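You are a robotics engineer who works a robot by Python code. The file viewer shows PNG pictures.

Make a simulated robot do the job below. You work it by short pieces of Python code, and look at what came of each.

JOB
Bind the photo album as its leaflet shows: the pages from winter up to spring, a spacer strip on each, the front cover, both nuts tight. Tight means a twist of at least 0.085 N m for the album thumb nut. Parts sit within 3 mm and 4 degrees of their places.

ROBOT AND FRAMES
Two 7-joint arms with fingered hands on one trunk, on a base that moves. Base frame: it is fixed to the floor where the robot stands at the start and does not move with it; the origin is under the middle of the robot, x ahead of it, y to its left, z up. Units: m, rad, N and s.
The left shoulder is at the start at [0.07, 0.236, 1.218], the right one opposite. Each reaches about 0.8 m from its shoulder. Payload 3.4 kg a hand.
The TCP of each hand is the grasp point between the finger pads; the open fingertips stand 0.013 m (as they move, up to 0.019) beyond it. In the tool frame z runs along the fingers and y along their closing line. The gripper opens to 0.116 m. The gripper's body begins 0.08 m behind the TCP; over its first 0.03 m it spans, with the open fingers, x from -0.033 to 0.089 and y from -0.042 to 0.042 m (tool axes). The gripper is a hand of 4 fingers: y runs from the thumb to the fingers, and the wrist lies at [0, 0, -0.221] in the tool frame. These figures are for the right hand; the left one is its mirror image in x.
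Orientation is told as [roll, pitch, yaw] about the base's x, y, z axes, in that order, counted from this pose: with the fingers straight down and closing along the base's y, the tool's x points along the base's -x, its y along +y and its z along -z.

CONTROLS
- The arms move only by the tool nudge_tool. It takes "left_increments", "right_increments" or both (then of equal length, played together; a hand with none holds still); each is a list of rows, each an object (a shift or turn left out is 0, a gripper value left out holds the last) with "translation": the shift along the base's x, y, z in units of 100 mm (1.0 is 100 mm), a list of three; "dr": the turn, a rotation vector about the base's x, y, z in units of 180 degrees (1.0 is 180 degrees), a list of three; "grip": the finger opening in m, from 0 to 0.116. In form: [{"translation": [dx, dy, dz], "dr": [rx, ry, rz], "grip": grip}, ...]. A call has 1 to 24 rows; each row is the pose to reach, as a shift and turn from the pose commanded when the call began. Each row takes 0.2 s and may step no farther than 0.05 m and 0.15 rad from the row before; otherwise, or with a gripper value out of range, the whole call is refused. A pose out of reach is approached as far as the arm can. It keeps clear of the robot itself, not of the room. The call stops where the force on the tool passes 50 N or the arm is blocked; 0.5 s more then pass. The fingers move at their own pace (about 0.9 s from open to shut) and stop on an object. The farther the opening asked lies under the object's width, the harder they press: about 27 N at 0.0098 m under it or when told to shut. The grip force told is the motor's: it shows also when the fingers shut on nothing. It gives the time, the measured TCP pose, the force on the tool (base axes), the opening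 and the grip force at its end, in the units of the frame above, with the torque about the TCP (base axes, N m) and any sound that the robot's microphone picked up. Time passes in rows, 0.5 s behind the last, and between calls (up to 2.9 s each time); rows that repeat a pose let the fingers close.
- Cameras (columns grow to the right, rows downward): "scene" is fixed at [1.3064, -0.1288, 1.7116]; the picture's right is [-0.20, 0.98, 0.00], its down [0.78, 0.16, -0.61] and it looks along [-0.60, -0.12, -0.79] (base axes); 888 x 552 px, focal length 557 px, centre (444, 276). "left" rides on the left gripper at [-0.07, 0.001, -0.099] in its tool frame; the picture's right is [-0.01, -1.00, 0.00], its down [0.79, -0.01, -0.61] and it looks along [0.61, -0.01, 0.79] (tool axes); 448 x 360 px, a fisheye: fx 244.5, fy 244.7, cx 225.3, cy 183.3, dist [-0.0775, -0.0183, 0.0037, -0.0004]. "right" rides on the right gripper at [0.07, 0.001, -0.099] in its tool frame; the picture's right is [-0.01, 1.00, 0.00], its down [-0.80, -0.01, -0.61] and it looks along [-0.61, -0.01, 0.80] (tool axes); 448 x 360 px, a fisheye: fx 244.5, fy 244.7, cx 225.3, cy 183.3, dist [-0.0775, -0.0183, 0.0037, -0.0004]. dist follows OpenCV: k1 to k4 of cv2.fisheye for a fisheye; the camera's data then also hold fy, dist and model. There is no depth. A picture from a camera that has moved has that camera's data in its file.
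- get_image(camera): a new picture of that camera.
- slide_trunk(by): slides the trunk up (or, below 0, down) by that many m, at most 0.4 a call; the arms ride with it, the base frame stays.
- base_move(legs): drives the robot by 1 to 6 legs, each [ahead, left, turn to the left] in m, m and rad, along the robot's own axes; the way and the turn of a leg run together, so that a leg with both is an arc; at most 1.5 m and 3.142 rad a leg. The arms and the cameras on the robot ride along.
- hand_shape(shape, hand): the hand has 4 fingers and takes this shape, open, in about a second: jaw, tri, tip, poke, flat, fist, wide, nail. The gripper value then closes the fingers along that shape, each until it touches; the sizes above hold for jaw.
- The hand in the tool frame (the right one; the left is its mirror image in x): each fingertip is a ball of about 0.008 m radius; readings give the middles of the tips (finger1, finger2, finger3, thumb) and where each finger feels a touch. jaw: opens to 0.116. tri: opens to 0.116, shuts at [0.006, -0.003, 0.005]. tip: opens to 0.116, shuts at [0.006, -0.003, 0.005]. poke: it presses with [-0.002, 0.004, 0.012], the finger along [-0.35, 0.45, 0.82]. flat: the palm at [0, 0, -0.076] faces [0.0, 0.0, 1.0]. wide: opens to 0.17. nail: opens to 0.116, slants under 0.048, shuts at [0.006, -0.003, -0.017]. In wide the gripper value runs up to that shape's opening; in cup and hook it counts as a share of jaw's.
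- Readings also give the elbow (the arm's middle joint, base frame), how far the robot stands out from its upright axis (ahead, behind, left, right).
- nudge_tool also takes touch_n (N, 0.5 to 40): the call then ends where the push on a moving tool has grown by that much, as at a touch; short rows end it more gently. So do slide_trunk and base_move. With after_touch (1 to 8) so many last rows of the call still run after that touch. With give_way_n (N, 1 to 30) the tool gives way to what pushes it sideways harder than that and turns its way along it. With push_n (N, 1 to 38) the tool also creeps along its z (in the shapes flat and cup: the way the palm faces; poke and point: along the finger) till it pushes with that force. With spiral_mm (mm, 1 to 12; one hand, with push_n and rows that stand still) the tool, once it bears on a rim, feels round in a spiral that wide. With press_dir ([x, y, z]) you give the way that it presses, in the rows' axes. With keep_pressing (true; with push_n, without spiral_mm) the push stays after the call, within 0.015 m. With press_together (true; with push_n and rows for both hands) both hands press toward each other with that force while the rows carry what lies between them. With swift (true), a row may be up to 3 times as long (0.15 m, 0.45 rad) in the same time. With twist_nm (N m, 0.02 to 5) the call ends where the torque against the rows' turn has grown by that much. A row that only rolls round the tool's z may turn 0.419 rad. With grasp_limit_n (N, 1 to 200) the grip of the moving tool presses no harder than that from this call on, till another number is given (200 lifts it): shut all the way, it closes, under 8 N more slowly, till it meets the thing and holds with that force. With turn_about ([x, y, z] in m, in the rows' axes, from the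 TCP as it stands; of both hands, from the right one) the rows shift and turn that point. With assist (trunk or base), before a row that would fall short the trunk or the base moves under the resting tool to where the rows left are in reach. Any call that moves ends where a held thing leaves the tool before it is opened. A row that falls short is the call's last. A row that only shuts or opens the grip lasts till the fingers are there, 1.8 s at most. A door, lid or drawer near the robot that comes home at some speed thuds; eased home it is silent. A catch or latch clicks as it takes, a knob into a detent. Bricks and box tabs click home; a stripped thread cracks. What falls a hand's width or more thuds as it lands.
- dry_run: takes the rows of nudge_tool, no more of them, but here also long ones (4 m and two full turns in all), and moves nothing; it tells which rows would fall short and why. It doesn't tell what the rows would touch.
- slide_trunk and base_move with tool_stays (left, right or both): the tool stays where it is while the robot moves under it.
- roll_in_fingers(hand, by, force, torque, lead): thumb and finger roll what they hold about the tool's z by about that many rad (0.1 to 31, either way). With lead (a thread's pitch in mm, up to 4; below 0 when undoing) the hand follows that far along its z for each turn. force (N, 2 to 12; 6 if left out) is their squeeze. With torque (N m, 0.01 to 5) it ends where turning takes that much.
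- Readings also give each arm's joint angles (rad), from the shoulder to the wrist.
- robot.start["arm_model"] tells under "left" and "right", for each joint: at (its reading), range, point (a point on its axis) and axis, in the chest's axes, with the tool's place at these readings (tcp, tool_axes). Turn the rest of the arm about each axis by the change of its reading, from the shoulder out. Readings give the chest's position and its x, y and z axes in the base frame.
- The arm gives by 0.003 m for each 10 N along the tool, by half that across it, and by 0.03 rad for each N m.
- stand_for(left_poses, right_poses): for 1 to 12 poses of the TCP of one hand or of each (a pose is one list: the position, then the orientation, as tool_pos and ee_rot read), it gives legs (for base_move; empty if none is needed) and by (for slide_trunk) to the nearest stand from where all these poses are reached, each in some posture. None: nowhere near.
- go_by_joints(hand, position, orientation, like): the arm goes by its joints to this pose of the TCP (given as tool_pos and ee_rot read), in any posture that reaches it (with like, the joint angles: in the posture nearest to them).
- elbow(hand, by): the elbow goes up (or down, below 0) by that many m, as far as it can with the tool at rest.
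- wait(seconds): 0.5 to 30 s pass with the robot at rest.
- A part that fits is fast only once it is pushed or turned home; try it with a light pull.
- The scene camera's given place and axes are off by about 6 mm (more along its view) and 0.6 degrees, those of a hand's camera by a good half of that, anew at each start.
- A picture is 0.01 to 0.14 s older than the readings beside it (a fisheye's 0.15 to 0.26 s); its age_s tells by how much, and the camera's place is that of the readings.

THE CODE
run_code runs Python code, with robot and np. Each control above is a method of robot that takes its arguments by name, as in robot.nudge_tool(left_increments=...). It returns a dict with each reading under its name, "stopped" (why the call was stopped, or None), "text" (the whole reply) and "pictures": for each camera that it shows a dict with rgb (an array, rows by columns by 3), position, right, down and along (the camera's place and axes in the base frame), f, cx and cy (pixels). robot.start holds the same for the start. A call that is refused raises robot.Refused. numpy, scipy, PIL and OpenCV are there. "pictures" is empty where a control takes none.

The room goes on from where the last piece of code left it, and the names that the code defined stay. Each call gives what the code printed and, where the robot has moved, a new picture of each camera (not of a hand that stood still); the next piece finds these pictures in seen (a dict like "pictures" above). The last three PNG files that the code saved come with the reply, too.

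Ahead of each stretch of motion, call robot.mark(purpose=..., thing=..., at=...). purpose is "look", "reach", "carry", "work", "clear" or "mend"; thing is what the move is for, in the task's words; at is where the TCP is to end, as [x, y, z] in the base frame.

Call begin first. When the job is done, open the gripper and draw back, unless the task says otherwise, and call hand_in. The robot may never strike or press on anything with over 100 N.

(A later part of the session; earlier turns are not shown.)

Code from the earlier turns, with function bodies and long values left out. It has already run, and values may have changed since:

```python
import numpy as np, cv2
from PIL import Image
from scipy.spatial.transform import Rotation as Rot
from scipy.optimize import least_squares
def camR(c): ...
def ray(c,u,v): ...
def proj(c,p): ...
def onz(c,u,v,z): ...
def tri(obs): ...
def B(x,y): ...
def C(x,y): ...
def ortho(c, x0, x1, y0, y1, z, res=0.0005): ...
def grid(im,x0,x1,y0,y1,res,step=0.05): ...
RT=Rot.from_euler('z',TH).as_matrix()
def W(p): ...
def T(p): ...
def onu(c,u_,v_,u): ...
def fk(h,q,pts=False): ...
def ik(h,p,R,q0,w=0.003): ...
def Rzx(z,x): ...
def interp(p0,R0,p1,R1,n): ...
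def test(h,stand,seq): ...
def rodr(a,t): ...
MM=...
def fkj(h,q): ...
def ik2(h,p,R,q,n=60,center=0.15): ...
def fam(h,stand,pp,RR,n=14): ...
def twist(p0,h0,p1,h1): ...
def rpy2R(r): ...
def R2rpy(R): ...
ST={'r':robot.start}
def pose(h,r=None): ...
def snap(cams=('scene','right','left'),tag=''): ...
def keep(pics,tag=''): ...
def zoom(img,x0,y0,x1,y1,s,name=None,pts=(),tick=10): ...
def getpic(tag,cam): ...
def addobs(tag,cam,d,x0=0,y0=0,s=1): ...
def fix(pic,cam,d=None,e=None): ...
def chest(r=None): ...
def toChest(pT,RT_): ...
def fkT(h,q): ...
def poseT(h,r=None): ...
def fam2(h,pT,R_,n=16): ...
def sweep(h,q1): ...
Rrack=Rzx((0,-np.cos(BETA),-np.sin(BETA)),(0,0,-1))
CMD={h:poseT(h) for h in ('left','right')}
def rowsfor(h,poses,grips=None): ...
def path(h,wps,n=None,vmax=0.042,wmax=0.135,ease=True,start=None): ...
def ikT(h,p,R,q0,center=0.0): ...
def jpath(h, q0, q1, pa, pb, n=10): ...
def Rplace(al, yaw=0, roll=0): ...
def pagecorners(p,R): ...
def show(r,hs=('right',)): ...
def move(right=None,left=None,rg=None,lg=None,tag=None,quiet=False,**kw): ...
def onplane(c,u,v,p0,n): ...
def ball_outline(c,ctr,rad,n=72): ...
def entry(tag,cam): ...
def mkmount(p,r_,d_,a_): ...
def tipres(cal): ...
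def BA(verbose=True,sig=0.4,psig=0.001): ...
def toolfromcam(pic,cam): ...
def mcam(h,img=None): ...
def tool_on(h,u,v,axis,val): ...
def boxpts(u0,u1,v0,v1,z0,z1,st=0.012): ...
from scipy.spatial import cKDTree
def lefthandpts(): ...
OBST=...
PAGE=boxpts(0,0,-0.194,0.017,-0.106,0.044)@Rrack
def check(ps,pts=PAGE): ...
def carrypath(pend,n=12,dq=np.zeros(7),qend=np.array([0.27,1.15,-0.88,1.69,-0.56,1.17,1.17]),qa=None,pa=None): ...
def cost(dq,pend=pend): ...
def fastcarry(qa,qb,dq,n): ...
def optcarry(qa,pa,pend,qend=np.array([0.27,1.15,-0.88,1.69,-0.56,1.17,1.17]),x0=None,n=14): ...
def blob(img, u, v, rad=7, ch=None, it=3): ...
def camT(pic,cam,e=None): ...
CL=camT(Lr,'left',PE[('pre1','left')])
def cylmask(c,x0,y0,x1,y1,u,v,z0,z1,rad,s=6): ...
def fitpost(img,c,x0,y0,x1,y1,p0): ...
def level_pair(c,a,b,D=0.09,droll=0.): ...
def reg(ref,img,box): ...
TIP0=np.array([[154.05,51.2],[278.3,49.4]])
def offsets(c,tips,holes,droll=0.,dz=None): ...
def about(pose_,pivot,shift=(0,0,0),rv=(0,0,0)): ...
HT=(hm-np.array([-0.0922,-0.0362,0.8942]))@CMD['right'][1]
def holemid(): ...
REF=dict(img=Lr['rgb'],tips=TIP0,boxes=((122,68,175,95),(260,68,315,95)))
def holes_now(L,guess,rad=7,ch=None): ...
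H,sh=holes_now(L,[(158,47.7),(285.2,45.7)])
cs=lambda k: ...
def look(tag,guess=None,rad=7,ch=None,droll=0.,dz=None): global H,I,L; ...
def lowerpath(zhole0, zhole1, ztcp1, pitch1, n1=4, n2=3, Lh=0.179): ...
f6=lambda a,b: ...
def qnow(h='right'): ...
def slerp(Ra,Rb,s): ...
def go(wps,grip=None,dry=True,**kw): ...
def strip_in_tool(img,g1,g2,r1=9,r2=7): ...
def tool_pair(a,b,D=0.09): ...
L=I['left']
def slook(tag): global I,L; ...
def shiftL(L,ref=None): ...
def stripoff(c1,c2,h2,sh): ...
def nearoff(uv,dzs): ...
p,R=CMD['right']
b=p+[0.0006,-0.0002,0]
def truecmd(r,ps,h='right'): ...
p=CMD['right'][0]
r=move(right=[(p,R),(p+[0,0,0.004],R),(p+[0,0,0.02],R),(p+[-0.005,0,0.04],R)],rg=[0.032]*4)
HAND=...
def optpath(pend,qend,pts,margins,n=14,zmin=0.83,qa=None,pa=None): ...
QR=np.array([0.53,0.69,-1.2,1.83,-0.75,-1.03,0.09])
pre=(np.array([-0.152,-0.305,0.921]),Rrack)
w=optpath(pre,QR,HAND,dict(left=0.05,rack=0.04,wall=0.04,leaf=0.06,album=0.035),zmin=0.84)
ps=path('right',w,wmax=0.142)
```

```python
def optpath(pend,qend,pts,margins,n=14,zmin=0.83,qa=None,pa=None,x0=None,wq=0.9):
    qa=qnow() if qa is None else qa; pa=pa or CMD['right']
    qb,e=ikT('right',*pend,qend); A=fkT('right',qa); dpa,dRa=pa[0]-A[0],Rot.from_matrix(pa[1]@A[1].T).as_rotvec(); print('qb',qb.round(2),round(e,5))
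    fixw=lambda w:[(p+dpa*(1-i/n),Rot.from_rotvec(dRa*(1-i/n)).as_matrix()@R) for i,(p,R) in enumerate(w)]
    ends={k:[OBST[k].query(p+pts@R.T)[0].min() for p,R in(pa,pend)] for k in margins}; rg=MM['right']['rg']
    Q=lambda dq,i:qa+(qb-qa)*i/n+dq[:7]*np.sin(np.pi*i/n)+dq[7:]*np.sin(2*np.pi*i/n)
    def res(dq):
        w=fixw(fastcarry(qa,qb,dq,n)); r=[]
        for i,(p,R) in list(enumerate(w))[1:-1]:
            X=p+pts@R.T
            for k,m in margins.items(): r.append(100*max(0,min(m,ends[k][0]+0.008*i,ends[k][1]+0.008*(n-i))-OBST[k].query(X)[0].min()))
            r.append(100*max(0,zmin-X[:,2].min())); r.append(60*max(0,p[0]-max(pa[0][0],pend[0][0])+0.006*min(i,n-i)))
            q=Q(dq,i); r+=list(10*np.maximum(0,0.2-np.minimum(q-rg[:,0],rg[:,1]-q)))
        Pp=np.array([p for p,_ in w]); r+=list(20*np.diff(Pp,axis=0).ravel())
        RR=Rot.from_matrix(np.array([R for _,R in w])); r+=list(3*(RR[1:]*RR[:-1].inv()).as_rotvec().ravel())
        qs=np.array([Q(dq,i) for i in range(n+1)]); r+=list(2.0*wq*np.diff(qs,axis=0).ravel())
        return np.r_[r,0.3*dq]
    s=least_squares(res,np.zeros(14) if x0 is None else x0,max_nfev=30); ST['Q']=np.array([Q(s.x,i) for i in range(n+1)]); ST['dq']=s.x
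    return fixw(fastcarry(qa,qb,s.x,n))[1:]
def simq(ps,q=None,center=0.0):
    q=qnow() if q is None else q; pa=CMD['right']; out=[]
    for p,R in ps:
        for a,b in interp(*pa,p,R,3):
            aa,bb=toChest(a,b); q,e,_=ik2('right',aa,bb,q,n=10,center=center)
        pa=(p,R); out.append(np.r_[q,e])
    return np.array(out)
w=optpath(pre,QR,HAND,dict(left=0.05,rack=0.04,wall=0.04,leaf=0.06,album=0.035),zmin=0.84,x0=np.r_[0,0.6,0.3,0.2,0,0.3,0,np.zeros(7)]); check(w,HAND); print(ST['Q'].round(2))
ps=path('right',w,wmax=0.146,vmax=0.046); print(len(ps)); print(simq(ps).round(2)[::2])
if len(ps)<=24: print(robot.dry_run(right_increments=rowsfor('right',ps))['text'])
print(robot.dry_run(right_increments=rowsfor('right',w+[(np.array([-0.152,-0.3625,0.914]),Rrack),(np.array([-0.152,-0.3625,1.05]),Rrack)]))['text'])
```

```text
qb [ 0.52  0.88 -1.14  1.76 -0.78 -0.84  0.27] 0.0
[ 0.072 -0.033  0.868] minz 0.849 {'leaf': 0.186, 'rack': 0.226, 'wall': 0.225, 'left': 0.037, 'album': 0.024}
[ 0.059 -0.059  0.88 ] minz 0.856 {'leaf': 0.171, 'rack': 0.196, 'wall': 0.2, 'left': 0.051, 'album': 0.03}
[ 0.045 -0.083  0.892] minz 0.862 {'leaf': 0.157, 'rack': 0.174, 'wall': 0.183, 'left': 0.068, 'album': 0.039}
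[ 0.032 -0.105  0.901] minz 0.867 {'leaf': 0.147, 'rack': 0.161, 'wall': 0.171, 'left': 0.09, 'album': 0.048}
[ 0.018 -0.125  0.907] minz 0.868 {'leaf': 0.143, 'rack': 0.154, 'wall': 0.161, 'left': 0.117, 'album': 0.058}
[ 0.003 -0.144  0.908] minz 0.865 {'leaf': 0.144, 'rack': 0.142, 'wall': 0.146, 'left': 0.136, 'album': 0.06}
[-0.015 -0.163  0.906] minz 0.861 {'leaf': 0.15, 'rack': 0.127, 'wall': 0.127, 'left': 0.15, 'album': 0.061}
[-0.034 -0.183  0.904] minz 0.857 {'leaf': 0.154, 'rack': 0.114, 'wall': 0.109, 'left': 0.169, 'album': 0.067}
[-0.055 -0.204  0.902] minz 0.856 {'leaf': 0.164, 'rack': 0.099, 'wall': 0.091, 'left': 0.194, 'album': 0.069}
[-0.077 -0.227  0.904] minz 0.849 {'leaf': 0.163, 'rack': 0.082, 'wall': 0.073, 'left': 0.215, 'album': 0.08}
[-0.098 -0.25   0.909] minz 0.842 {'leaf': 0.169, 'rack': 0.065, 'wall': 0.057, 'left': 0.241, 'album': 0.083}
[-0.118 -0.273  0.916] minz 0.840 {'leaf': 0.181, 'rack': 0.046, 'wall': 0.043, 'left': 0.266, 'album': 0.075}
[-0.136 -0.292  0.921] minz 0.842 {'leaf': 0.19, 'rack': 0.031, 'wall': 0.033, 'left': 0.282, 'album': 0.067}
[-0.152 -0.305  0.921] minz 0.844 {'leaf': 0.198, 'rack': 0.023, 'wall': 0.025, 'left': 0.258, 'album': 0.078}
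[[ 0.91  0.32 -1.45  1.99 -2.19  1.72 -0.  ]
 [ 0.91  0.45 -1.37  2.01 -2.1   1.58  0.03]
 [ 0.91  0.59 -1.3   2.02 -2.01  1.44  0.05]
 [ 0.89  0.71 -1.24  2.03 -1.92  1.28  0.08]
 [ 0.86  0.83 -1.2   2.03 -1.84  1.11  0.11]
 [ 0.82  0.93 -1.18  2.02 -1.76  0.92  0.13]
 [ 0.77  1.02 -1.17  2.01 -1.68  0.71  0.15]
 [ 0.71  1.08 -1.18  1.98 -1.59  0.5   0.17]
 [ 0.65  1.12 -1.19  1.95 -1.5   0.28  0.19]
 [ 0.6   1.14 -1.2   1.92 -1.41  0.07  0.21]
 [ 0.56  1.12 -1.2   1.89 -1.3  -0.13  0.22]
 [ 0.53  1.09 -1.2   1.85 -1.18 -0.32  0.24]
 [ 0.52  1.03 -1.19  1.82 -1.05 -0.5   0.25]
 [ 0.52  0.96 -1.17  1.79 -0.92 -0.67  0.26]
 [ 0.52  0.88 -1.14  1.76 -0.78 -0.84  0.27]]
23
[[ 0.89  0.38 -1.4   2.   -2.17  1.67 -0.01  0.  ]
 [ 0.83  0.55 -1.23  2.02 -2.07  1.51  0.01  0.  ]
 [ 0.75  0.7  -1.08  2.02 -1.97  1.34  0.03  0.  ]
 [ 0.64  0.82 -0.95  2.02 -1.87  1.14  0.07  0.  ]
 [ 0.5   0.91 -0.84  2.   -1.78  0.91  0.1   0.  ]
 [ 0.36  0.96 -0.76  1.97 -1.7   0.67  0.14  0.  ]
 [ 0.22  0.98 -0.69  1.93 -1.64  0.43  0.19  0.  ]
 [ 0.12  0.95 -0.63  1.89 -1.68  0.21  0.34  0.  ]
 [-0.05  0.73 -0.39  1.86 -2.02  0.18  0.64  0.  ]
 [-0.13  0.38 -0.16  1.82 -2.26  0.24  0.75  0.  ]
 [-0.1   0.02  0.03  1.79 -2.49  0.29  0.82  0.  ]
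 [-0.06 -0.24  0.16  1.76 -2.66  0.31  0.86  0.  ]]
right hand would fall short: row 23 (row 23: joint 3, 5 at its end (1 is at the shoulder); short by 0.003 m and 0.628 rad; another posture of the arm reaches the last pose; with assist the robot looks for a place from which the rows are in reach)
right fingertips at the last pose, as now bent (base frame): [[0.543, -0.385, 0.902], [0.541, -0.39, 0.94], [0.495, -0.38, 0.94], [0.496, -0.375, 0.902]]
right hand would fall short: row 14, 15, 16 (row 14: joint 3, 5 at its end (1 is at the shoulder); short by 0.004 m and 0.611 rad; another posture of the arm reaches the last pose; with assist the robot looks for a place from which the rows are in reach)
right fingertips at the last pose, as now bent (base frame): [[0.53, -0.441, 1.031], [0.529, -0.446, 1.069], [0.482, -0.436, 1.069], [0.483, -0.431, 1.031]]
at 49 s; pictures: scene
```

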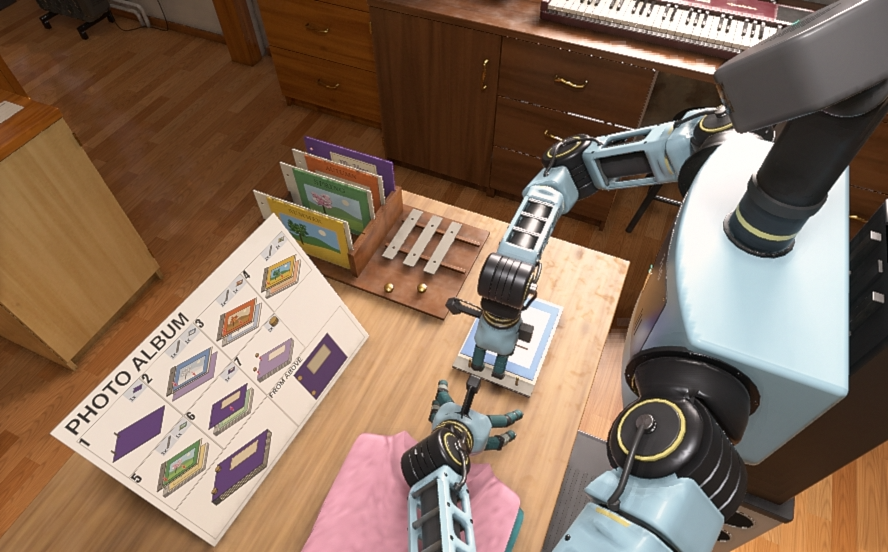

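```python
def pitched(w,dl,ic,width=6):
    out=[]; n=len(w)
    for i,(p,R) in enumerate(w):
        s=(i+1)/ic if i+1<=ic else (n-i-1)/(n-ic); a=dl*np.sin(np.pi/2*s)**2
        ax=np.cross(R[:,2],[0,0,1]); ax/=np.linalg.norm(ax); dR=Rot.from_rotvec(ax*a).as_matrix(); wr=p-0.221*R[:,2]
        out.append((wr+dR@(p-wr),dR@R))
    return out
def ok(ps): 
    t=robot.dry_run(right_increments=rowsfor('right',ps))['text']; return 'ok' if 'every row is in reach' in t else t.split('\n')[0][28:110]
def famtest(ps):
    p,R=ps[-1]; return [ok(ps),ok(ps+[(p,R@Rot.from_euler('z',1.6).as_matrix())]),ok(ps+[(p,R@Rot.from_euler('z',-1.6).as_matrix())])]
for dl in (0.05,0.1,0.15,0.2,0.25,0.3,0.4):
    w2=pitched(w,dl,9); ps=path('right',w2,n=23,wmax=0.146,vmax=0.046)
    st=max(Rot.from_matrix(b[1]@a[1].T).magnitude() for a,b in zip(ps,ps[1:]))
    print(dl,round(st,3),famtest(ps),simq(ps)[-1].round(2))
```

```text
0.05 0.144 [' row 23 (row 23: joint 3, 5 at its end (1 is at the shoulder); short by 0.003 m an', ' row 23, 24 (row 23: joint 3, 5 at its end (1 is at the shoulder); short by 0.003 ', ' row 23, 24 (row 23: joint 3, 5 at its end (1 is at the shoulder); short by 0.003 '] [-0.05 -0.25  0.18  1.76 -2.63  0.32  0.81  0.  ]
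0.1 0.144 [' row 23 (row 23: joint 3, 5 at its end (1 is at the shoulder); short by 0.003 m an', ' row 23, 24 (row 23: joint 3, 5 at its end (1 is at the shoulder); short by 0.003 ', ' row 23, 24 (row 23: joint 3, 5 at its end (1 is at the shoulder); short by 0.003 '] [ 0.21  0.72 -0.72  1.76 -0.82 -0.66  0.02  0.  ]
0.15 0.145 [' row 23 (row 23: joint 3, 5 at its end (1 is at the shoulder); short by 0.003 m an', ' row 23, 24 (row 23: joint 3, 5 at its end (1 is at the shoulder); short by 0.003 ', ' row 23, 24 (row 23: joint 3, 5 at its end (1 is at the shoulder); short by 0.003 '] [ 0.15  0.65 -0.62  1.76 -0.82 -0.61 -0.07  0.  ]
0.2 0.145 [' row 23 (row 23: joint 3, 5 at its end (1 is at the shoulder); short by 0.003 m an', ' row 23, 24 (row 23: joint 3, 5 at its end (1 is at the shoulder); short by 0.003 ', ' row 23, 24 (row 23: joint 3, 5 at its end (1 is at the shoulder); short by 0.003 '] [ 0.11  0.6  -0.55  1.76 -0.81 -0.57 -0.14  0.  ]
0.25 0.146 [' row 23 (row 23: joint 3, 5 at its end (1 is at the shoulder); short by 0.003 m an', ' row 23, 24 (row 23: joint 3, 5 at its end (1 is at the shoulder); short by 0.003 ', ' row 23, 24 (row 23: joint 3, 5 at its end (1 is at the shoulder); short by 0.003 '] [ 0.08  0.56 -0.5   1.76 -0.8  -0.54 -0.19  0.  ]
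0.3 0.147 [' row 23 (row 23: joint 3, 5 at its end (1 is at the shoulder); short by 0.003 m an', ' row 23, 24 (row 23: joint 3, 5 at its end (1 is at the shoulder); short by 0.003 ', ' row 23, 24 (row 23: joint 3, 5 at its end (1 is at the shoulder); short by 0.003 '] [ 0.06  0.53 -0.46  1.76 -0.79 -0.51 -0.24  0.  ]
0.4 0.149 [' row 23 (row 23: joint 3, 5 at its end (1 is at the shoulder); short by 0.003 m an', ' row 23, 24 (row 23: joint 3, 5 at its end (1 is at the shoulder); short by 0.003 ', ' row 23, 24 (row 23: joint 3, 5 at its end (1 is at the shoulder); short by 0.003 '] [ 0.03  0.47 -0.4   1.76 -0.77 -0.47 -0.33  0.  ]
at 49 s; pictures: scene
```

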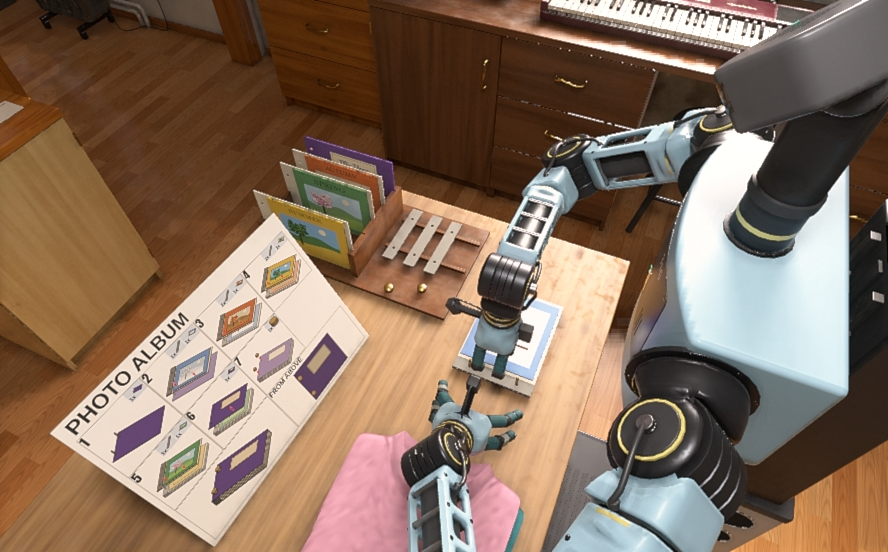

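```python
def ok(ps): 
    t=robot.dry_run(right_increments=rowsfor('right',ps))['text']; return 'ok' if 'every row is in reach' in t else t.split('\n')[0][28:75]
for dl in (-0.5,-0.35,-0.2,-0.1,0.55,0.7,0.9):
    w2=pitched(w,dl,9); print(dl,ok(w2+[(np.array([-0.152,-0.3625,0.914]),Rrack)]),simq(w2)[-1].round(2),min((p+HAND@R.T)[:,2].min() for p,R in w2).round(3))
qa=qnow(); qb,_=ikT('right',*pre,QR)
for nm,dq in dict(a=np.r_[0,0.6,0.3,0.2,0.6,0,0,np.zeros(7)],b=np.r_[0,0.6,0.3,0.2,1.0,0,0,np.zeros(7)],c=np.r_[0.2,0.6,0.0,0.2,0.8,0.3,0,np.zeros(7)],d=np.r_[-0.4,0.6,0.6,0.2,0.8,0.3,0,np.zeros(7)],e=np.r_[0,0.4,0.3,0.2,0.5,-0.3,0,np.zeros(7)]).items():
    w2=carrypath(pre,14,dq[:7],qend=QR); print(nm,ok(w2+[(np.array([-0.152,-0.3625,0.914]),Rrack)]),simq(w2)[-1].round(2),max(p[2] for p,R in w2).round(2))
```

```text
-0.5  row 14, 15 (row 14: joint 3, 5 at its end (1 i [-0.07 -0.14  0.09  1.76 -2.84  0.28  1.14  0.  ] 0.778
-0.35  row 14, 15 (row 14: joint 3, 5 at its end (1 i [-0.07 -0.14  0.09  1.76 -2.84  0.28  1.14  0.  ] 0.797
-0.2  row 14, 15 (row 14: joint 3, 5 at its end (1 i [-0.07 -0.15  0.1   1.76 -2.82  0.28  1.11  0.  ] 0.82
-0.1  row 14, 15 (row 14: joint 3, 5 at its end (1 i [-0.06 -0.19  0.13  1.76 -2.74  0.29  0.98  0.  ] 0.835
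0.55  row 14, 15 (row 14: joint 3, 5 at its end (1 i [ 0.    0.41 -0.35  1.76 -0.74 -0.43 -0.42  0.  ] 0.844
0.7  row 14, 15 (row 14: joint 3, 5 at its end (1 i [-0.01  0.37 -0.31  1.76 -0.7  -0.4  -0.5   0.  ] 0.844
0.9  row 14, 15 (row 14: joint 3, 5 at its end (1 i [-0.03  0.33 -0.27  1.76 -0.67 -0.38 -0.58  0.  ] 0.844
a  row 14, 15 (row 14: joint 3, 5 at its end (1 i [-0.07 -0.14  0.09  1.76 -2.84  0.28  1.14  0.  ] 1.05
b  row 14, 15 (row 14: joint 3, 5 at its end (1 i [-0.07 -0.14  0.09  1.76 -2.84  0.28  1.14  0.  ] 1.08
c  row 14, 15 (row 14: joint 3, 5 at its end (1 i [-0.07 -0.14  0.09  1.76 -2.84  0.28  1.14  0.  ] 1.01
d  row 14, 15 (row 14: joint 3, 5 at its end (1 i [ 0.57  0.89 -1.21  1.76 -0.77 -0.86  0.3   0.  ] 1.02
e  row 14, 15 (row 14: joint 3, 5 at its end (1 i [-0.07 -0.14  0.09  1.76 -2.84  0.28  1.13  0.  ] 1.1
at 49 s; pictures: scene
```

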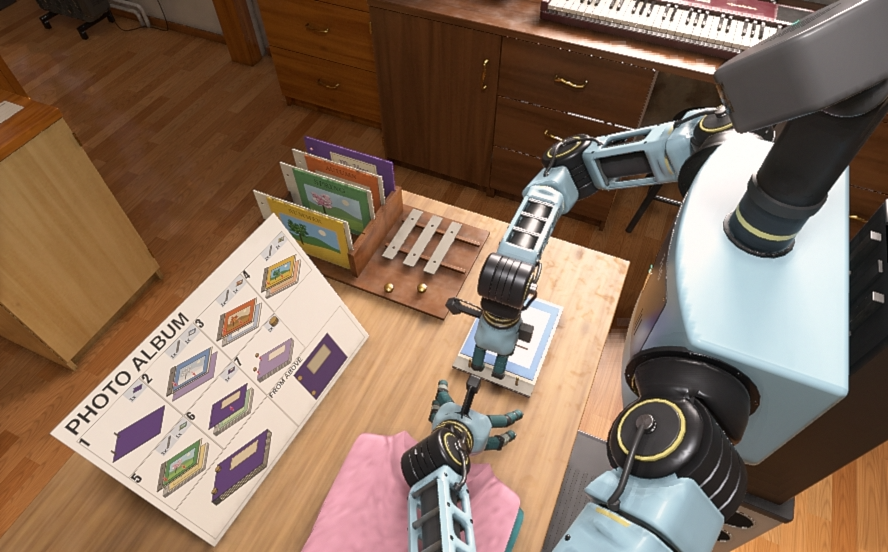

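```python
def rowsfor(h,poses,grips=None):
    p0,R0_=CMD[h]; rows=[]; prev=np.zeros(3)
    for i,(p,R) in enumerate(poses):
        v=Rot.from_matrix(R@R0_.T).as_rotvec(); a=np.linalg.norm(v)
        if a>1e-6:
            v2=v*(a-2*np.pi)/a
            if np.linalg.norm(v2-prev)<np.linalg.norm(v-prev): v=v2
        prev=v
        row=dict(translation=(RT@(np.array(p)-p0)*10).tolist(),dr=(RT@v/np.pi).tolist())
        if grips is not None and grips[i] is not None: row['grip']=float(grips[i])
        rows.append(row)
    return rows
for dl in (-0.1,0,0.1,0.2,0.3):
    w2=pitched(w,dl,9); ps=path('right',w2,n=23,wmax=0.146,vmax=0.046)
    print(dl,famtest(ps),ok(w2+[(np.array([-0.152,-0.3625,0.914]),Rrack),(np.array([-0.152,-0.3625,1.05]),Rrack)]))
```

```text
-0.1 ['ok', 'ok', 'ok'] ok
0 ['ok', 'ok', 'ok'] ok
0.1 ['ok', 'ok', 'ok'] ok
0.2 ['ok', 'ok', 'ok'] ok
0.3 ['ok', 'ok', 'ok'] ok
at 49 s; pictures: scene
```

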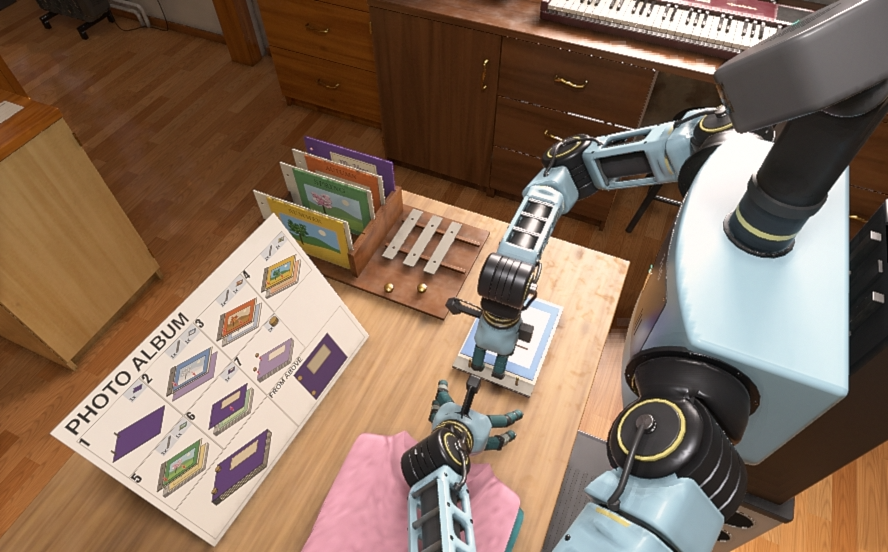

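```python
w2=pitched(w,0.12,9); ps=path('right',w2,n=24,wmax=0.146,vmax=0.046)
rows=rowsfor('right',ps); print('rotvec step',max(np.linalg.norm(np.subtract(a['dr'],b['dr']))*np.pi for a,b in zip(rows,rows[1:])))
robot.mark(purpose='reach',thing='autumn page',at=W((-0.152,-0.3625,0.914)).tolist())
def movelong(ps,rg=None,**kw):
    try: return move(right=ps,rg=rg,**kw)
    except robot.Refused as e:
        print('refused:',e); k=len(ps)//2
        r=move(right=ps[:k],rg=None if rg is None else rg[:k],quiet=True,**kw)
        return r if r['stopped'] else move(right=ps[k:],rg=None if rg is None else rg[k:],**kw)
r=movelong(ps,rg=[0.032]*6+[0.015]*18)
I=snap(('right',),'pre2'); zoom(I['right']['rgb'],130,40,330,240,6,'a.png')
```

```text
rotvec step 0.14100892954770472
t 54.9 stopped None
right pos [-0.1505 -0.3033  0.9225] err mm [1.5 1.7 1.5] rot err [ 0.0022  0.0017 -0.0014] F [-0.4 -1.3  0. ] M [-0.014  0.017 -0.02 ] w 0.0146 gf 0.0 
   q [0.187, 0.705, -0.689, 1.789, -0.801, -0.66, -0.033] elbow [-0.323  0.163  1.006] chest z 1.2184
  * right joints allow a turn about the tool's z of [4.014, -3.491]
at 55 s; pictures: scene, right, a.png
```

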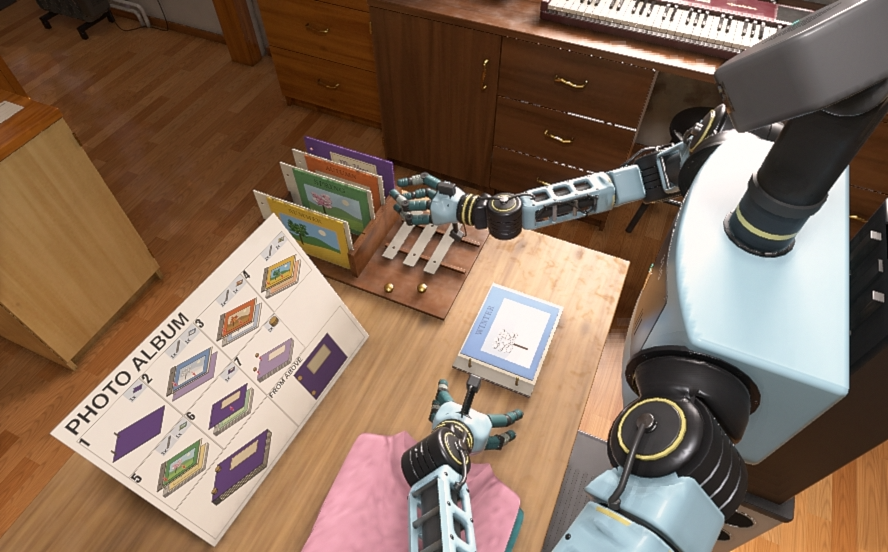

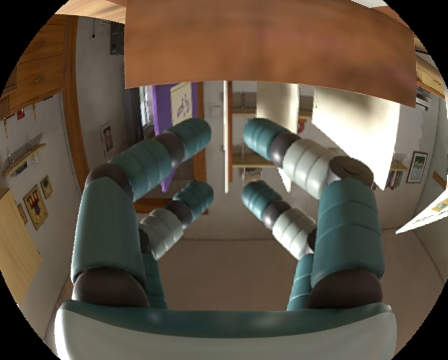

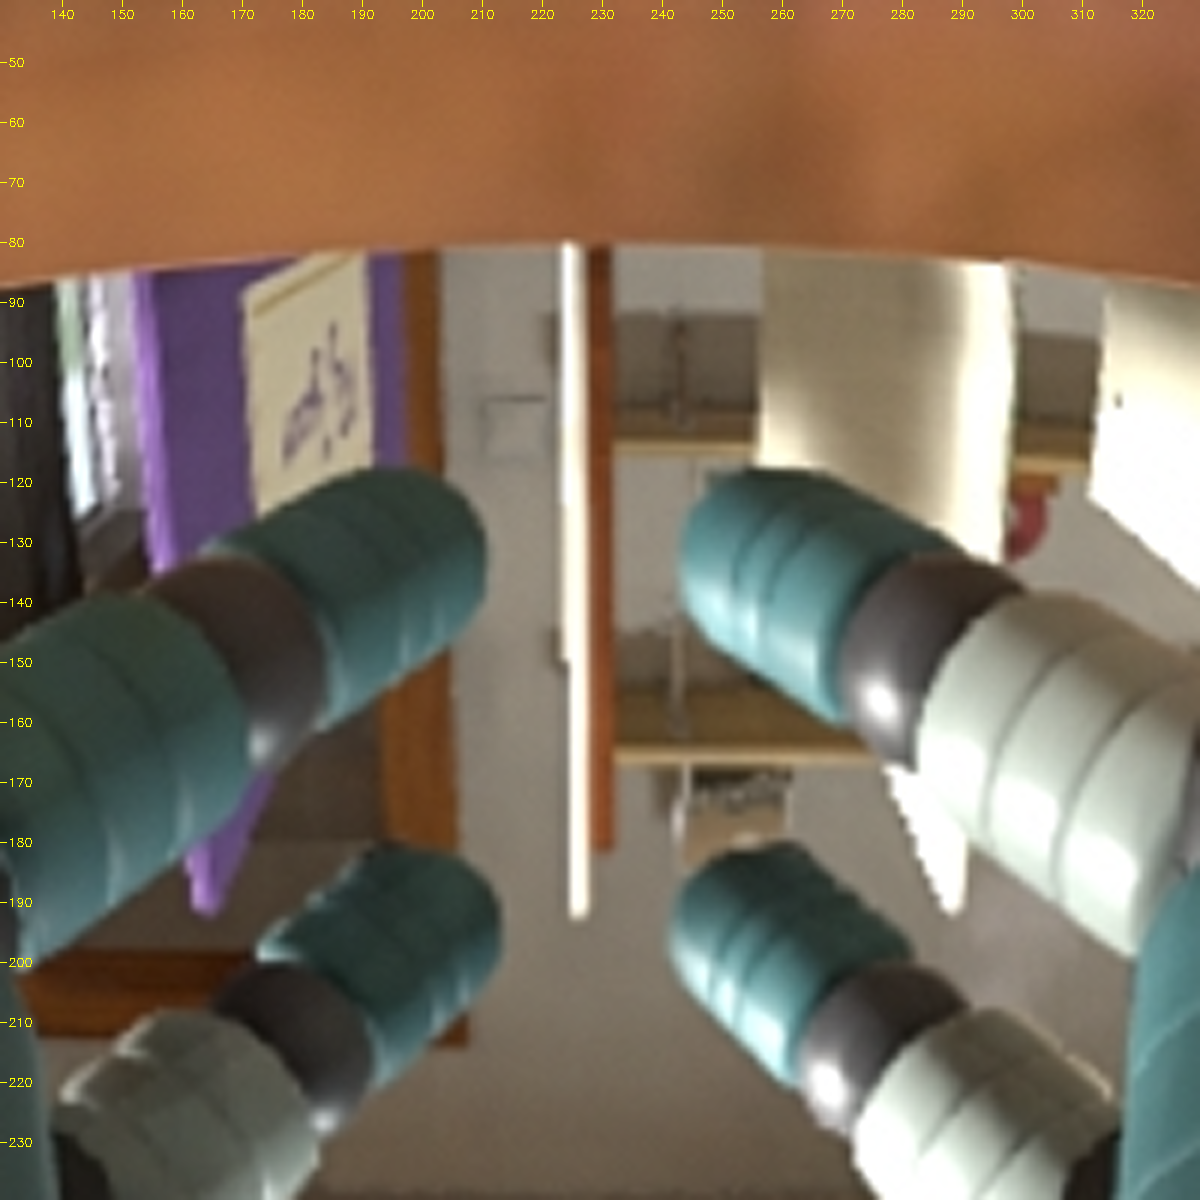

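```python
def newref(tag):
    global REF
    L=snap(('left',),tag)['left']
    Image.fromarray(np.hstack([zoom(L['rgb'],int(x)-12,42,int(x)+12,78,20,tick=2) for x in (156,276)])).save('b.png'); return L
Lref=newref('ref2')
def grabpage(u,name,v=-0.3625):
    g=np.array([u,v,0.914])
    ps=path('right',[((u,-0.335,0.917),Rrack),(g,Rrack)],vmax=0.025)
    return move(right=ps+[(g,Rrack)]*2,rg=[0.014]*len(ps)+[0.0,0.0],touch_n=None) if False else move(right=ps+[(g,Rrack)]*2,rg=[0.0145]*len(ps)+[0.0,0.0])
r=grabpage(-0.1518,'autumn'); print(r['right_fingertips'])
```

```text
t 57.3 stopped None
right pos [-0.1491 -0.36    0.9162] err mm [2.7 2.5 2.2] rot err [0.0032 0.0021 0.0016] F [-0.8 -0.7 -0.2] M [-0.027 -0.016  0.04 ] w 0.0015 gf 27.1 
   q [0.36, 0.59, -0.724, 1.538, -0.798, -0.56, -0.028] elbow [-0.295  0.123  1.002] chest z 1.2173
  * left_mean force [0.36, 0.45, -0.08]
  * right_mean force [-0.57, -0.12, 0.02]
  * right_touch [[0.0191, 0.0021, 0.0034], [-0.0185, 0.0023, 0.0035], [-0.0189, -0.003, 0.0046], [0.0189, -0.0032, 0.0042]]
  * right joints allow a turn about the tool's z of [3.84, -4.014]
[[0.0195, 0.0067, 0.0039], [-0.0187, 0.007, 0.0045], [-0.0193, -0.0068, 0.0046], [0.0196, -0.007, 0.0042]]
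at 57 s; pictures: scene, right, b.png
```

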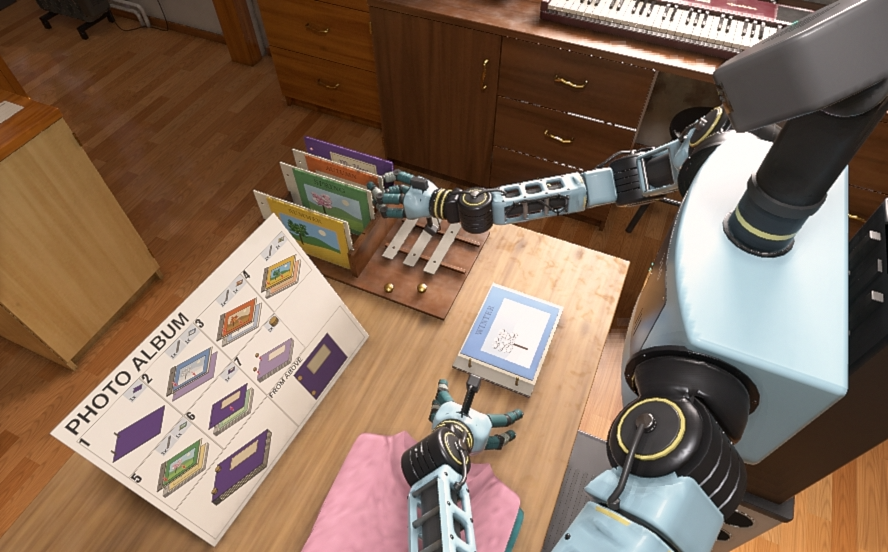

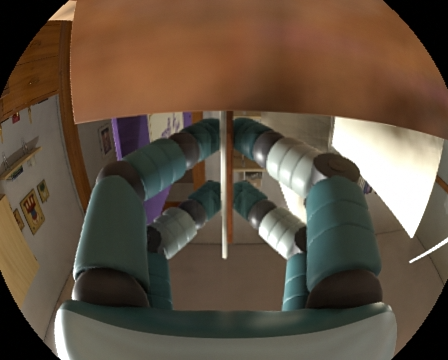

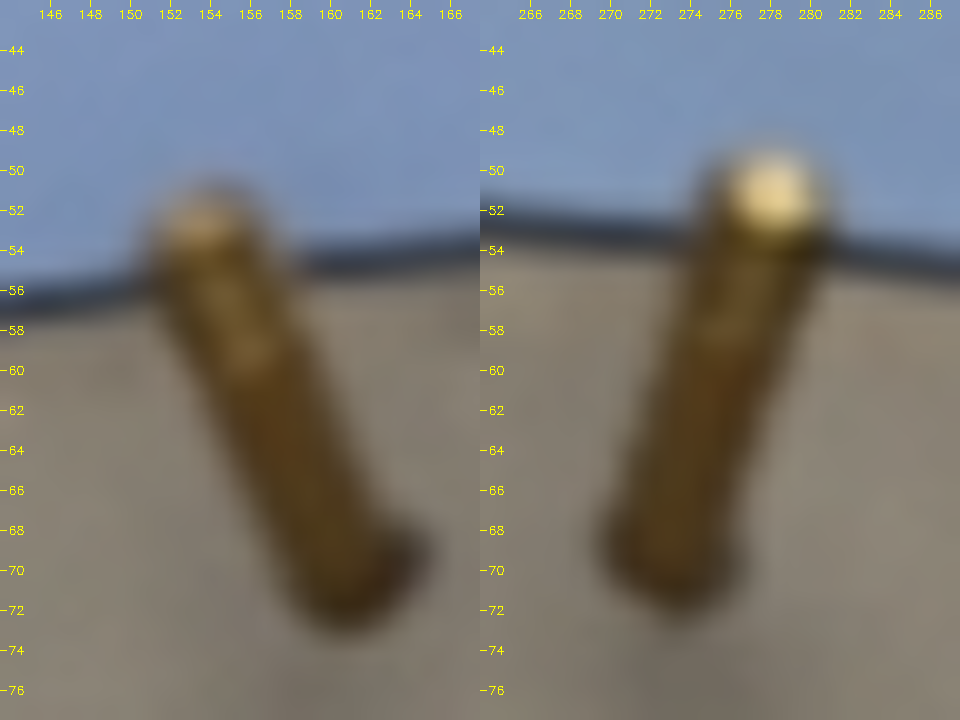

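```python
QP=np.array([0.04,0.906,-0.565,1.496,-0.716,1.382,1.14])
RH=Rot.from_rotvec([-0.005,0,-0.014]).as_matrix()@Rplace(np.radians(5))
def plancarry(hov,zl=0.163,back=0.055):
    g=CMD['right'][0]; lf=(g+[0.003,back,zl],Rrack)
    w1=[(g+[0,0,0.04],Rrack),(g+[0,0,0.08],Rrack),(g+[0,back*0.3,0.08+(zl-0.08)*0.6],Rrack),lf]
    ql,e=ikT('right',*lf,qnow())
    w=optpath(hov,QP,PAGE[::2],dict(leaf=0.06,left=0.05,rack=0.035,wall=0.04,album=0.05),zmin=0.855,qa=ql,pa=lf,x0=np.r_[-0.4,0.25,0.5,0.3,0,0,0,np.zeros(7)],wq=0.4)
    check(w); return w1,w
hov=(np.array([-0.0895,-0.038,0.876]),RH)
w1,w=plancarry(hov)
psA=path('right',w1+w,vmax=0.03,wmax=0.12); print(len(psA))
print(ok(w1+w)); print(simq(psA)[-1].round(2))
```

```text
qb [ 0.04  0.92 -0.55  1.5  -0.7   1.38  1.15] 0.0
[-0.15  -0.298  1.081] minz 0.975 {'leaf': 0.227, 'rack': 0.022, 'wall': 0.101, 'left': 0.368, 'album': 0.255}
[-0.149 -0.286  1.084] minz 0.980 {'leaf': 0.202, 'rack': 0.03, 'wall': 0.109, 'left': 0.354, 'album': 0.249}
[-0.146 -0.271  1.083] minz 0.983 {'leaf': 0.17, 'rack': 0.037, 'wall': 0.115, 'left': 0.336, 'album': 0.236}
[-0.142 -0.255  1.077] minz 0.981 {'leaf': 0.132, 'rack': 0.039, 'wall': 0.117, 'left': 0.314, 'album': 0.218}
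[-0.136 -0.236  1.065] minz 0.974 {'leaf': 0.094, 'rack': 0.035, 'wall': 0.113, 'left': 0.291, 'album': 0.193}
[-0.132 -0.217  1.048] minz 0.963 {'leaf': 0.066, 'rack': 0.042, 'wall': 0.103, 'left': 0.266, 'album': 0.165}
[-0.13  -0.196  1.027] minz 0.950 {'leaf': 0.059, 'rack': 0.06, 'wall': 0.105, 'left': 0.233, 'album': 0.137}
[-0.129 -0.175  1.005] minz 0.937 {'leaf': 0.078, 'rack': 0.067, 'wall': 0.118, 'left': 0.193, 'album': 0.114}
[-0.13  -0.153  0.982] minz 0.920 {'leaf': 0.102, 'rack': 0.065, 'wall': 0.122, 'left': 0.148, 'album': 0.098}
[-0.13  -0.131  0.959] minz 0.903 {'leaf': 0.111, 'rack': 0.085, 'wall': 0.117, 'left': 0.102, 'album': 0.083}
[-0.126 -0.108  0.936] minz 0.889 {'leaf': 0.113, 'rack': 0.126, 'wall': 0.128, 'left': 0.068, 'album': 0.064}
[-0.118 -0.085  0.914] minz 0.876 {'leaf': 0.122, 'rack': 0.173, 'wall': 0.163, 'left': 0.057, 'album': 0.044}
[-0.105 -0.062  0.894] minz 0.866 {'leaf': 0.142, 'rack': 0.22, 'wall': 0.208, 'left': 0.049, 'album': 0.035}
[-0.09  -0.038  0.876] minz 0.859 {'leaf': 0.176, 'rack': 0.262, 'wall': 0.252, 'left': 0.048, 'album': 0.027}
27
ok
[ 0.15  1.   -0.75  1.5  -0.57  1.32  1.07  0.  ]
at 57 s; pictures: scene
```

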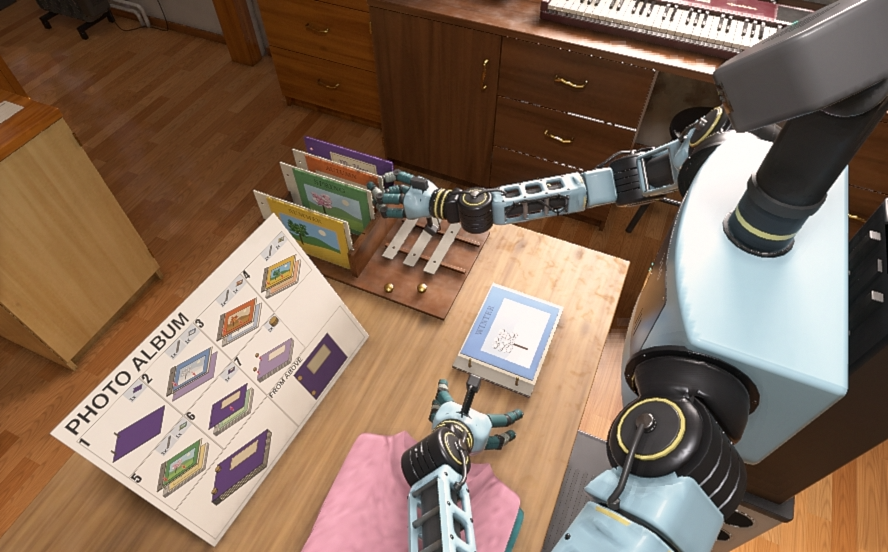

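```python
REF=dict(img=Lref['rgb'],tips=TIP0,base=np.array([-0.43,1.6]),boxes=((118,80,160,97),(280,78,318,96)))
def holes_now(L,guess,rad=7,ch=None):
    hs=[blob(L['rgb'],*g_,rad=rad,ch=ch) for g_ in guess]
    sh=np.array([reg(REF['img'],L['rgb'],b) for b in REF['boxes']]); print('holes',[h[0].round(2) for h in hs],[h[1].round(1) for h in hs],'shift',sh.round(2).tolist())
    return np.array([h[0] for h in hs]),sh.mean(0)+REF['base']
def findholes(L,ch=None,sign=1):
    f=L['rgb'].astype(np.float32); f=f.mean(2) if ch is None else (f@np.array(ch)).astype(np.float32)
    g=sign*(cv2.GaussianBlur(f,(0,0),4.5)-cv2.GaussianBlur(f,(0,0),2)); 
    ring=np.minimum.reduce([sign*(np.roll(cv2.GaussianBlur(f,(0,0),1),(a,b),(0,1))-cv2.GaussianBlur(f,(0,0),1.5)) for a,b in((6,0),(-6,0),(0,7),(0,-7),(5,5),(-5,5),(5,-5),(-5,-5))])
    out=[]
    for x0,x1 in((135,175),(262,300)):
        s=ring[15:60,x0:x1]; j,i=np.unravel_index(np.argmax(s),s.shape); out.append((x0+i,15+j))
    return np.array(out,float)
def look(tag,guess=None,rad=7,ch=None,droll=0.,dz=None,sign=1):
    global I,L,H
    I=snap(('left','right'),tag=tag); L=I['left']
    a=zoom(L['rgb'],110,25,330,100,7); b=np.hstack([zoom(L['rgb'],int(x)-13,36,int(x)+13,66,20,tick=2) for x in REF['tips'][:,0]])
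    c=np.rot90(zoom(I['right']['rgb'],180,25,230,125,5)); 
    canvas=np.zeros((a.shape[0]+b.shape[0],1540,3),np.uint8); canvas[:a.shape[0],:a.shape[1]]=a; canvas[a.shape[0]:,:b.shape[1]]=b; canvas[a.shape[0]:a.shape[0]+c.shape[0],1040:1040+c.shape[1]]=c
    Image.fromarray(canvas).save('a.png')
    try:
        H,sh=holes_now(L,findholes(L,ch,sign) if guess is None else guess,rad,ch); ST['sh']=sh
        return offsets(CL,REF['tips'],H-sh,droll,dz)
    except Exception as e: print('no measure',e); return None,None,None
robot.mark(purpose='carry',thing='autumn page',at=W((-0.088,-0.038,0.846)).tolist())
ps=path('right',w1+w,n=24,vmax=0.03,wmax=0.12); t=ok(ps); print(t)
if t=='ok':
    r=move(right=ps); d,yaw,hm=look('hov2')
```

```text
ok
t 62.6 stopped None
right pos [-0.0892 -0.0357  0.8785] err mm [0.3 2.3 2.5] rot err [-0.0011 -0.0004 -0.0006] F [-0.8  0.5 -0.1] M [-0.04   0.042  0.01 ] w 0.0017 gf 27.1 
   q [0.143, 1.025, -0.757, 1.538, -0.559, 1.299, 1.063] elbow [-0.381  0.182  1.062] chest z 1.2165
  * right_touch [[0.019, 0.0021, 0.0039], [-0.0192, 0.0038, 0.0047], [-0.0188, -0.0024, 0.0048], [0.019, -0.0039, 0.0033]]
  * right joints allow a turn about the tool's z of [2.094, -4.363]
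holes [array([148.83,  40.28]), array([280.35,  40.36])] [array([5.6, 8.1]), array([5.8, 8.6])] shift [[0.14, 0.3], [0.47, 0.41]]
tips [ 0.0898 -0.0503  0.832 ] [0.0893 0.0397 0.832 ] 
holes-tips mm [-2.35 -0.99 13.9 ] [ 0.45 -1.01 13.9 ] mid [-0.95 -1.   13.9 ] yaw -0.0312
at 63 s; pictures: scene, right, a.png
```

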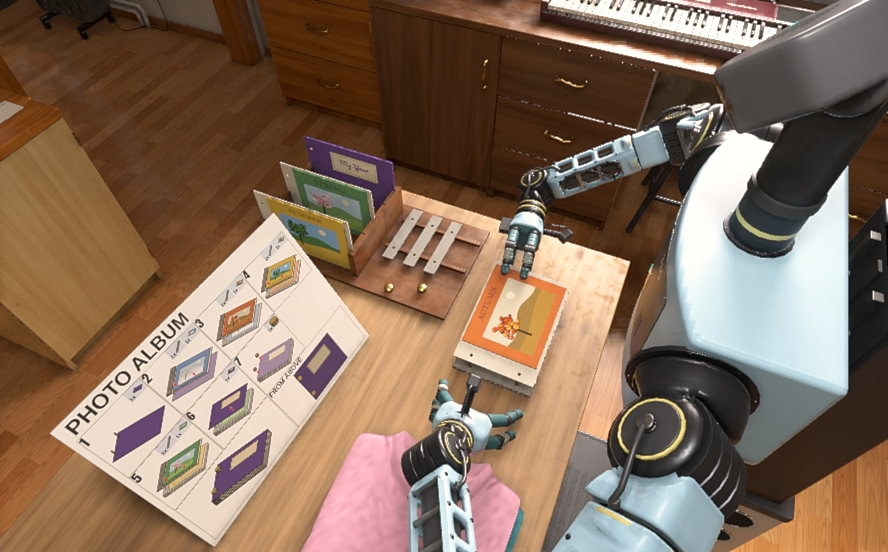

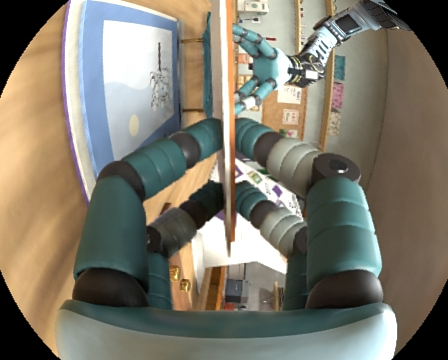

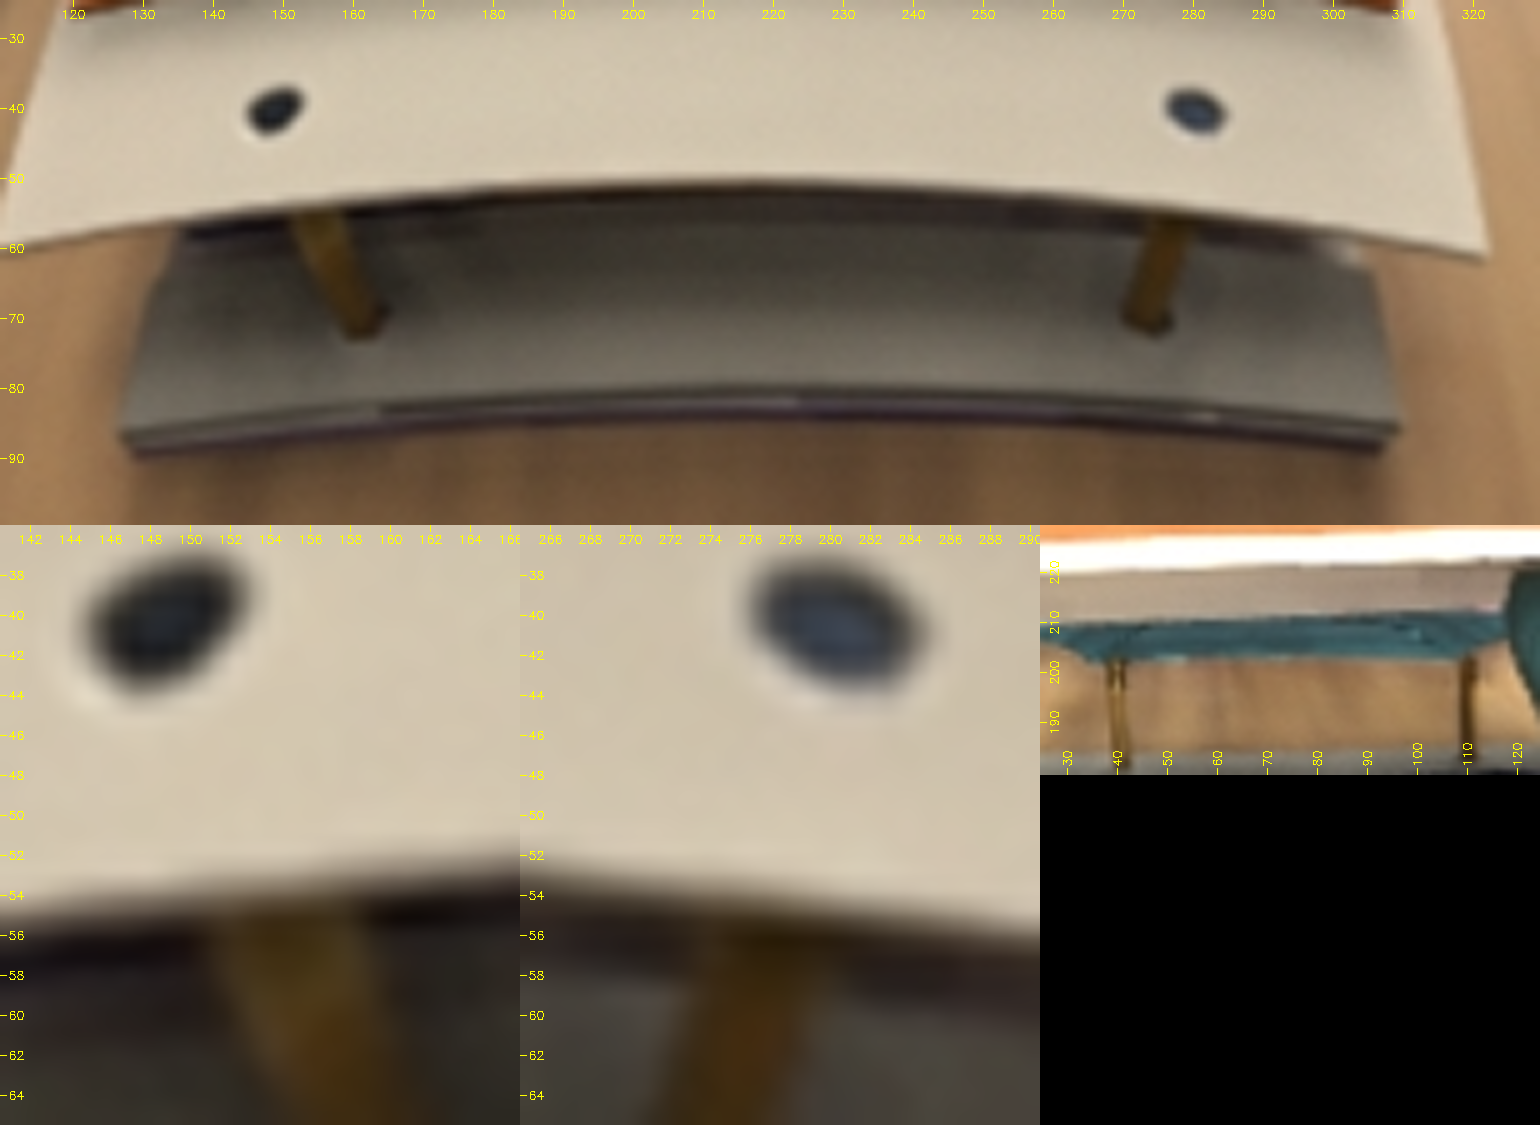

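```python
def edge_x(img,y0,y1,x0,x1):
    f=img[y0:y1].astype(float).mean(0); g=np.linalg.norm(np.diff(f,axis=0),axis=1)[x0:x1]; k=int(np.argmax(g[1:-1]))+1
    return x0+k+0.5+0.5*(g[k-1]-g[k+1])/(g[k-1]-2*g[k]+g[k+1])
def pageroll(pic,xa,xb,hw=3,show_=True):
    c=camT(pic,'right'); out=[]
    for y,x in ((50,xa),(62,xa+(xb-xa)*.25),(75,(xa+xb)/2),(88,xa+(xb-xa)*.75),(100,xb)):
        e=edge_x(pic['rgb'],y-3,y+4,int(round(x))-hw,int(round(x))+hw); o,dd=ray(c,e,y); q=o+dd*(0.1015-o[0])/dd[0]; out.append(np.r_[e,q])
    out=np.array(out); k=np.polyfit(out[:,2],out[:,3],1)
    if show_: print('edge px',out[:,0].round(2),'z',out[:,3],'roll %.4f'%k[0])
    return k[0]
for k,xa,xb in (('hov1',212.3,212.4),('hov1b',212.3,212.4),('hov1c',212.3,212.4),('hov1d',213.7,214.3)): print(k,end=' '); pageroll(getpic(k,'right'),xa,xb)
ro=pageroll(I['right'],210,212)
d,yaw,hm=offsets(CL,TIP0,H-ST['sh'],droll=0.09*ro)
```

```text
hov1 edge px [212.26 211.81 212.51 212.51 212.45] z [0.848  0.8474 0.8482 0.848  0.8477] roll 0.0004
hov1b edge px [212.01 211.81 211.88 212.4  212.46] z [0.8324 0.8321 0.832  0.8325 0.8323] roll -0.0013
hov1c edge px [212.17 212.22 212.44 212.64 211.47] z [0.8297 0.8296 0.8297 0.8297 0.828 ] roll 0.0201
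hov1d edge px [213.53 213.68 213.88 213.66 212.74] z [0.8282 0.8283 0.8284 0.828  0.8267] roll 0.0195
edge px [210.46 210.54 211.41 211.57 212.39] z [0.838  0.8381 0.8391 0.8392 0.8401] roll -0.0323
tips [ 0.0898 -0.0503  0.832 ] [0.0893 0.0397 0.832 ] 
holes-tips mm [-1.2  -0.46 15.12] [-1.12 -0.5  12.21] mid [-1.16 -0.48 13.66] yaw -0.0008
at 63 s; pictures: none, as the robot has not moved
```

```python
def sethole(hm): 
    global HT
    HT=(hm-(CMD['right'][0]+[0.0015,0.0015,0.0]))@CMD['right'][1]
sethole(hm)
tg=about(CMD['right'],holemid(),(0.0011,0.0,-0.0098),(0.032,0,0.0))
r=move(right=path('right',[tg],n=3))
d,yaw,hm=look('hov2b'); ro=pageroll(I['right'],210,212)
```

```text
t 63.6 stopped None
right pos [-0.0871 -0.0375  0.8658] err mm [1.3 1.5 0.6] rot err [0.002  0.001  0.0003] F [ 0.7 -0.7  0.5] M [-0.057  0.069  0.01 ] w 0.0017 gf 27.2 
   q [0.162, 0.988, -0.778, 1.484, -0.571, 1.318, 1.08] elbow [-0.377  0.182  1.055] chest z 1.2165
  * right_touch [[0.0184, 0.0019, 0.0043], [-0.019, 0.0023, 0.0044], [-0.02, -0.0032, 0.005], [0.0185, -0.0032, 0.0035]]
  * right joints allow a turn about the tool's z of [2.094, -4.363]
holes [array([153.15,  50.41]), array([280.45,  48.83])] [array([5.3, 7.8]), array([6.2, 8.2])] shift [[0.21, 0.52], [0.25, 0.46]]
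tips [ 0.0898 -0.0503  0.832 ] [0.0893 0.0397 0.832 ] 
holes-tips mm [0.86 0.75 4.74] [0.97 0.75 4.74] mid [0.92 0.75 4.74] yaw -0.0012
edge px [210.59 210.71 211.47 212.35 212.45] z [0.8304 0.8299 0.8302 0.8305 0.8299] roll 0.0017
at 64 s; pictures: scene, right, a.png
```

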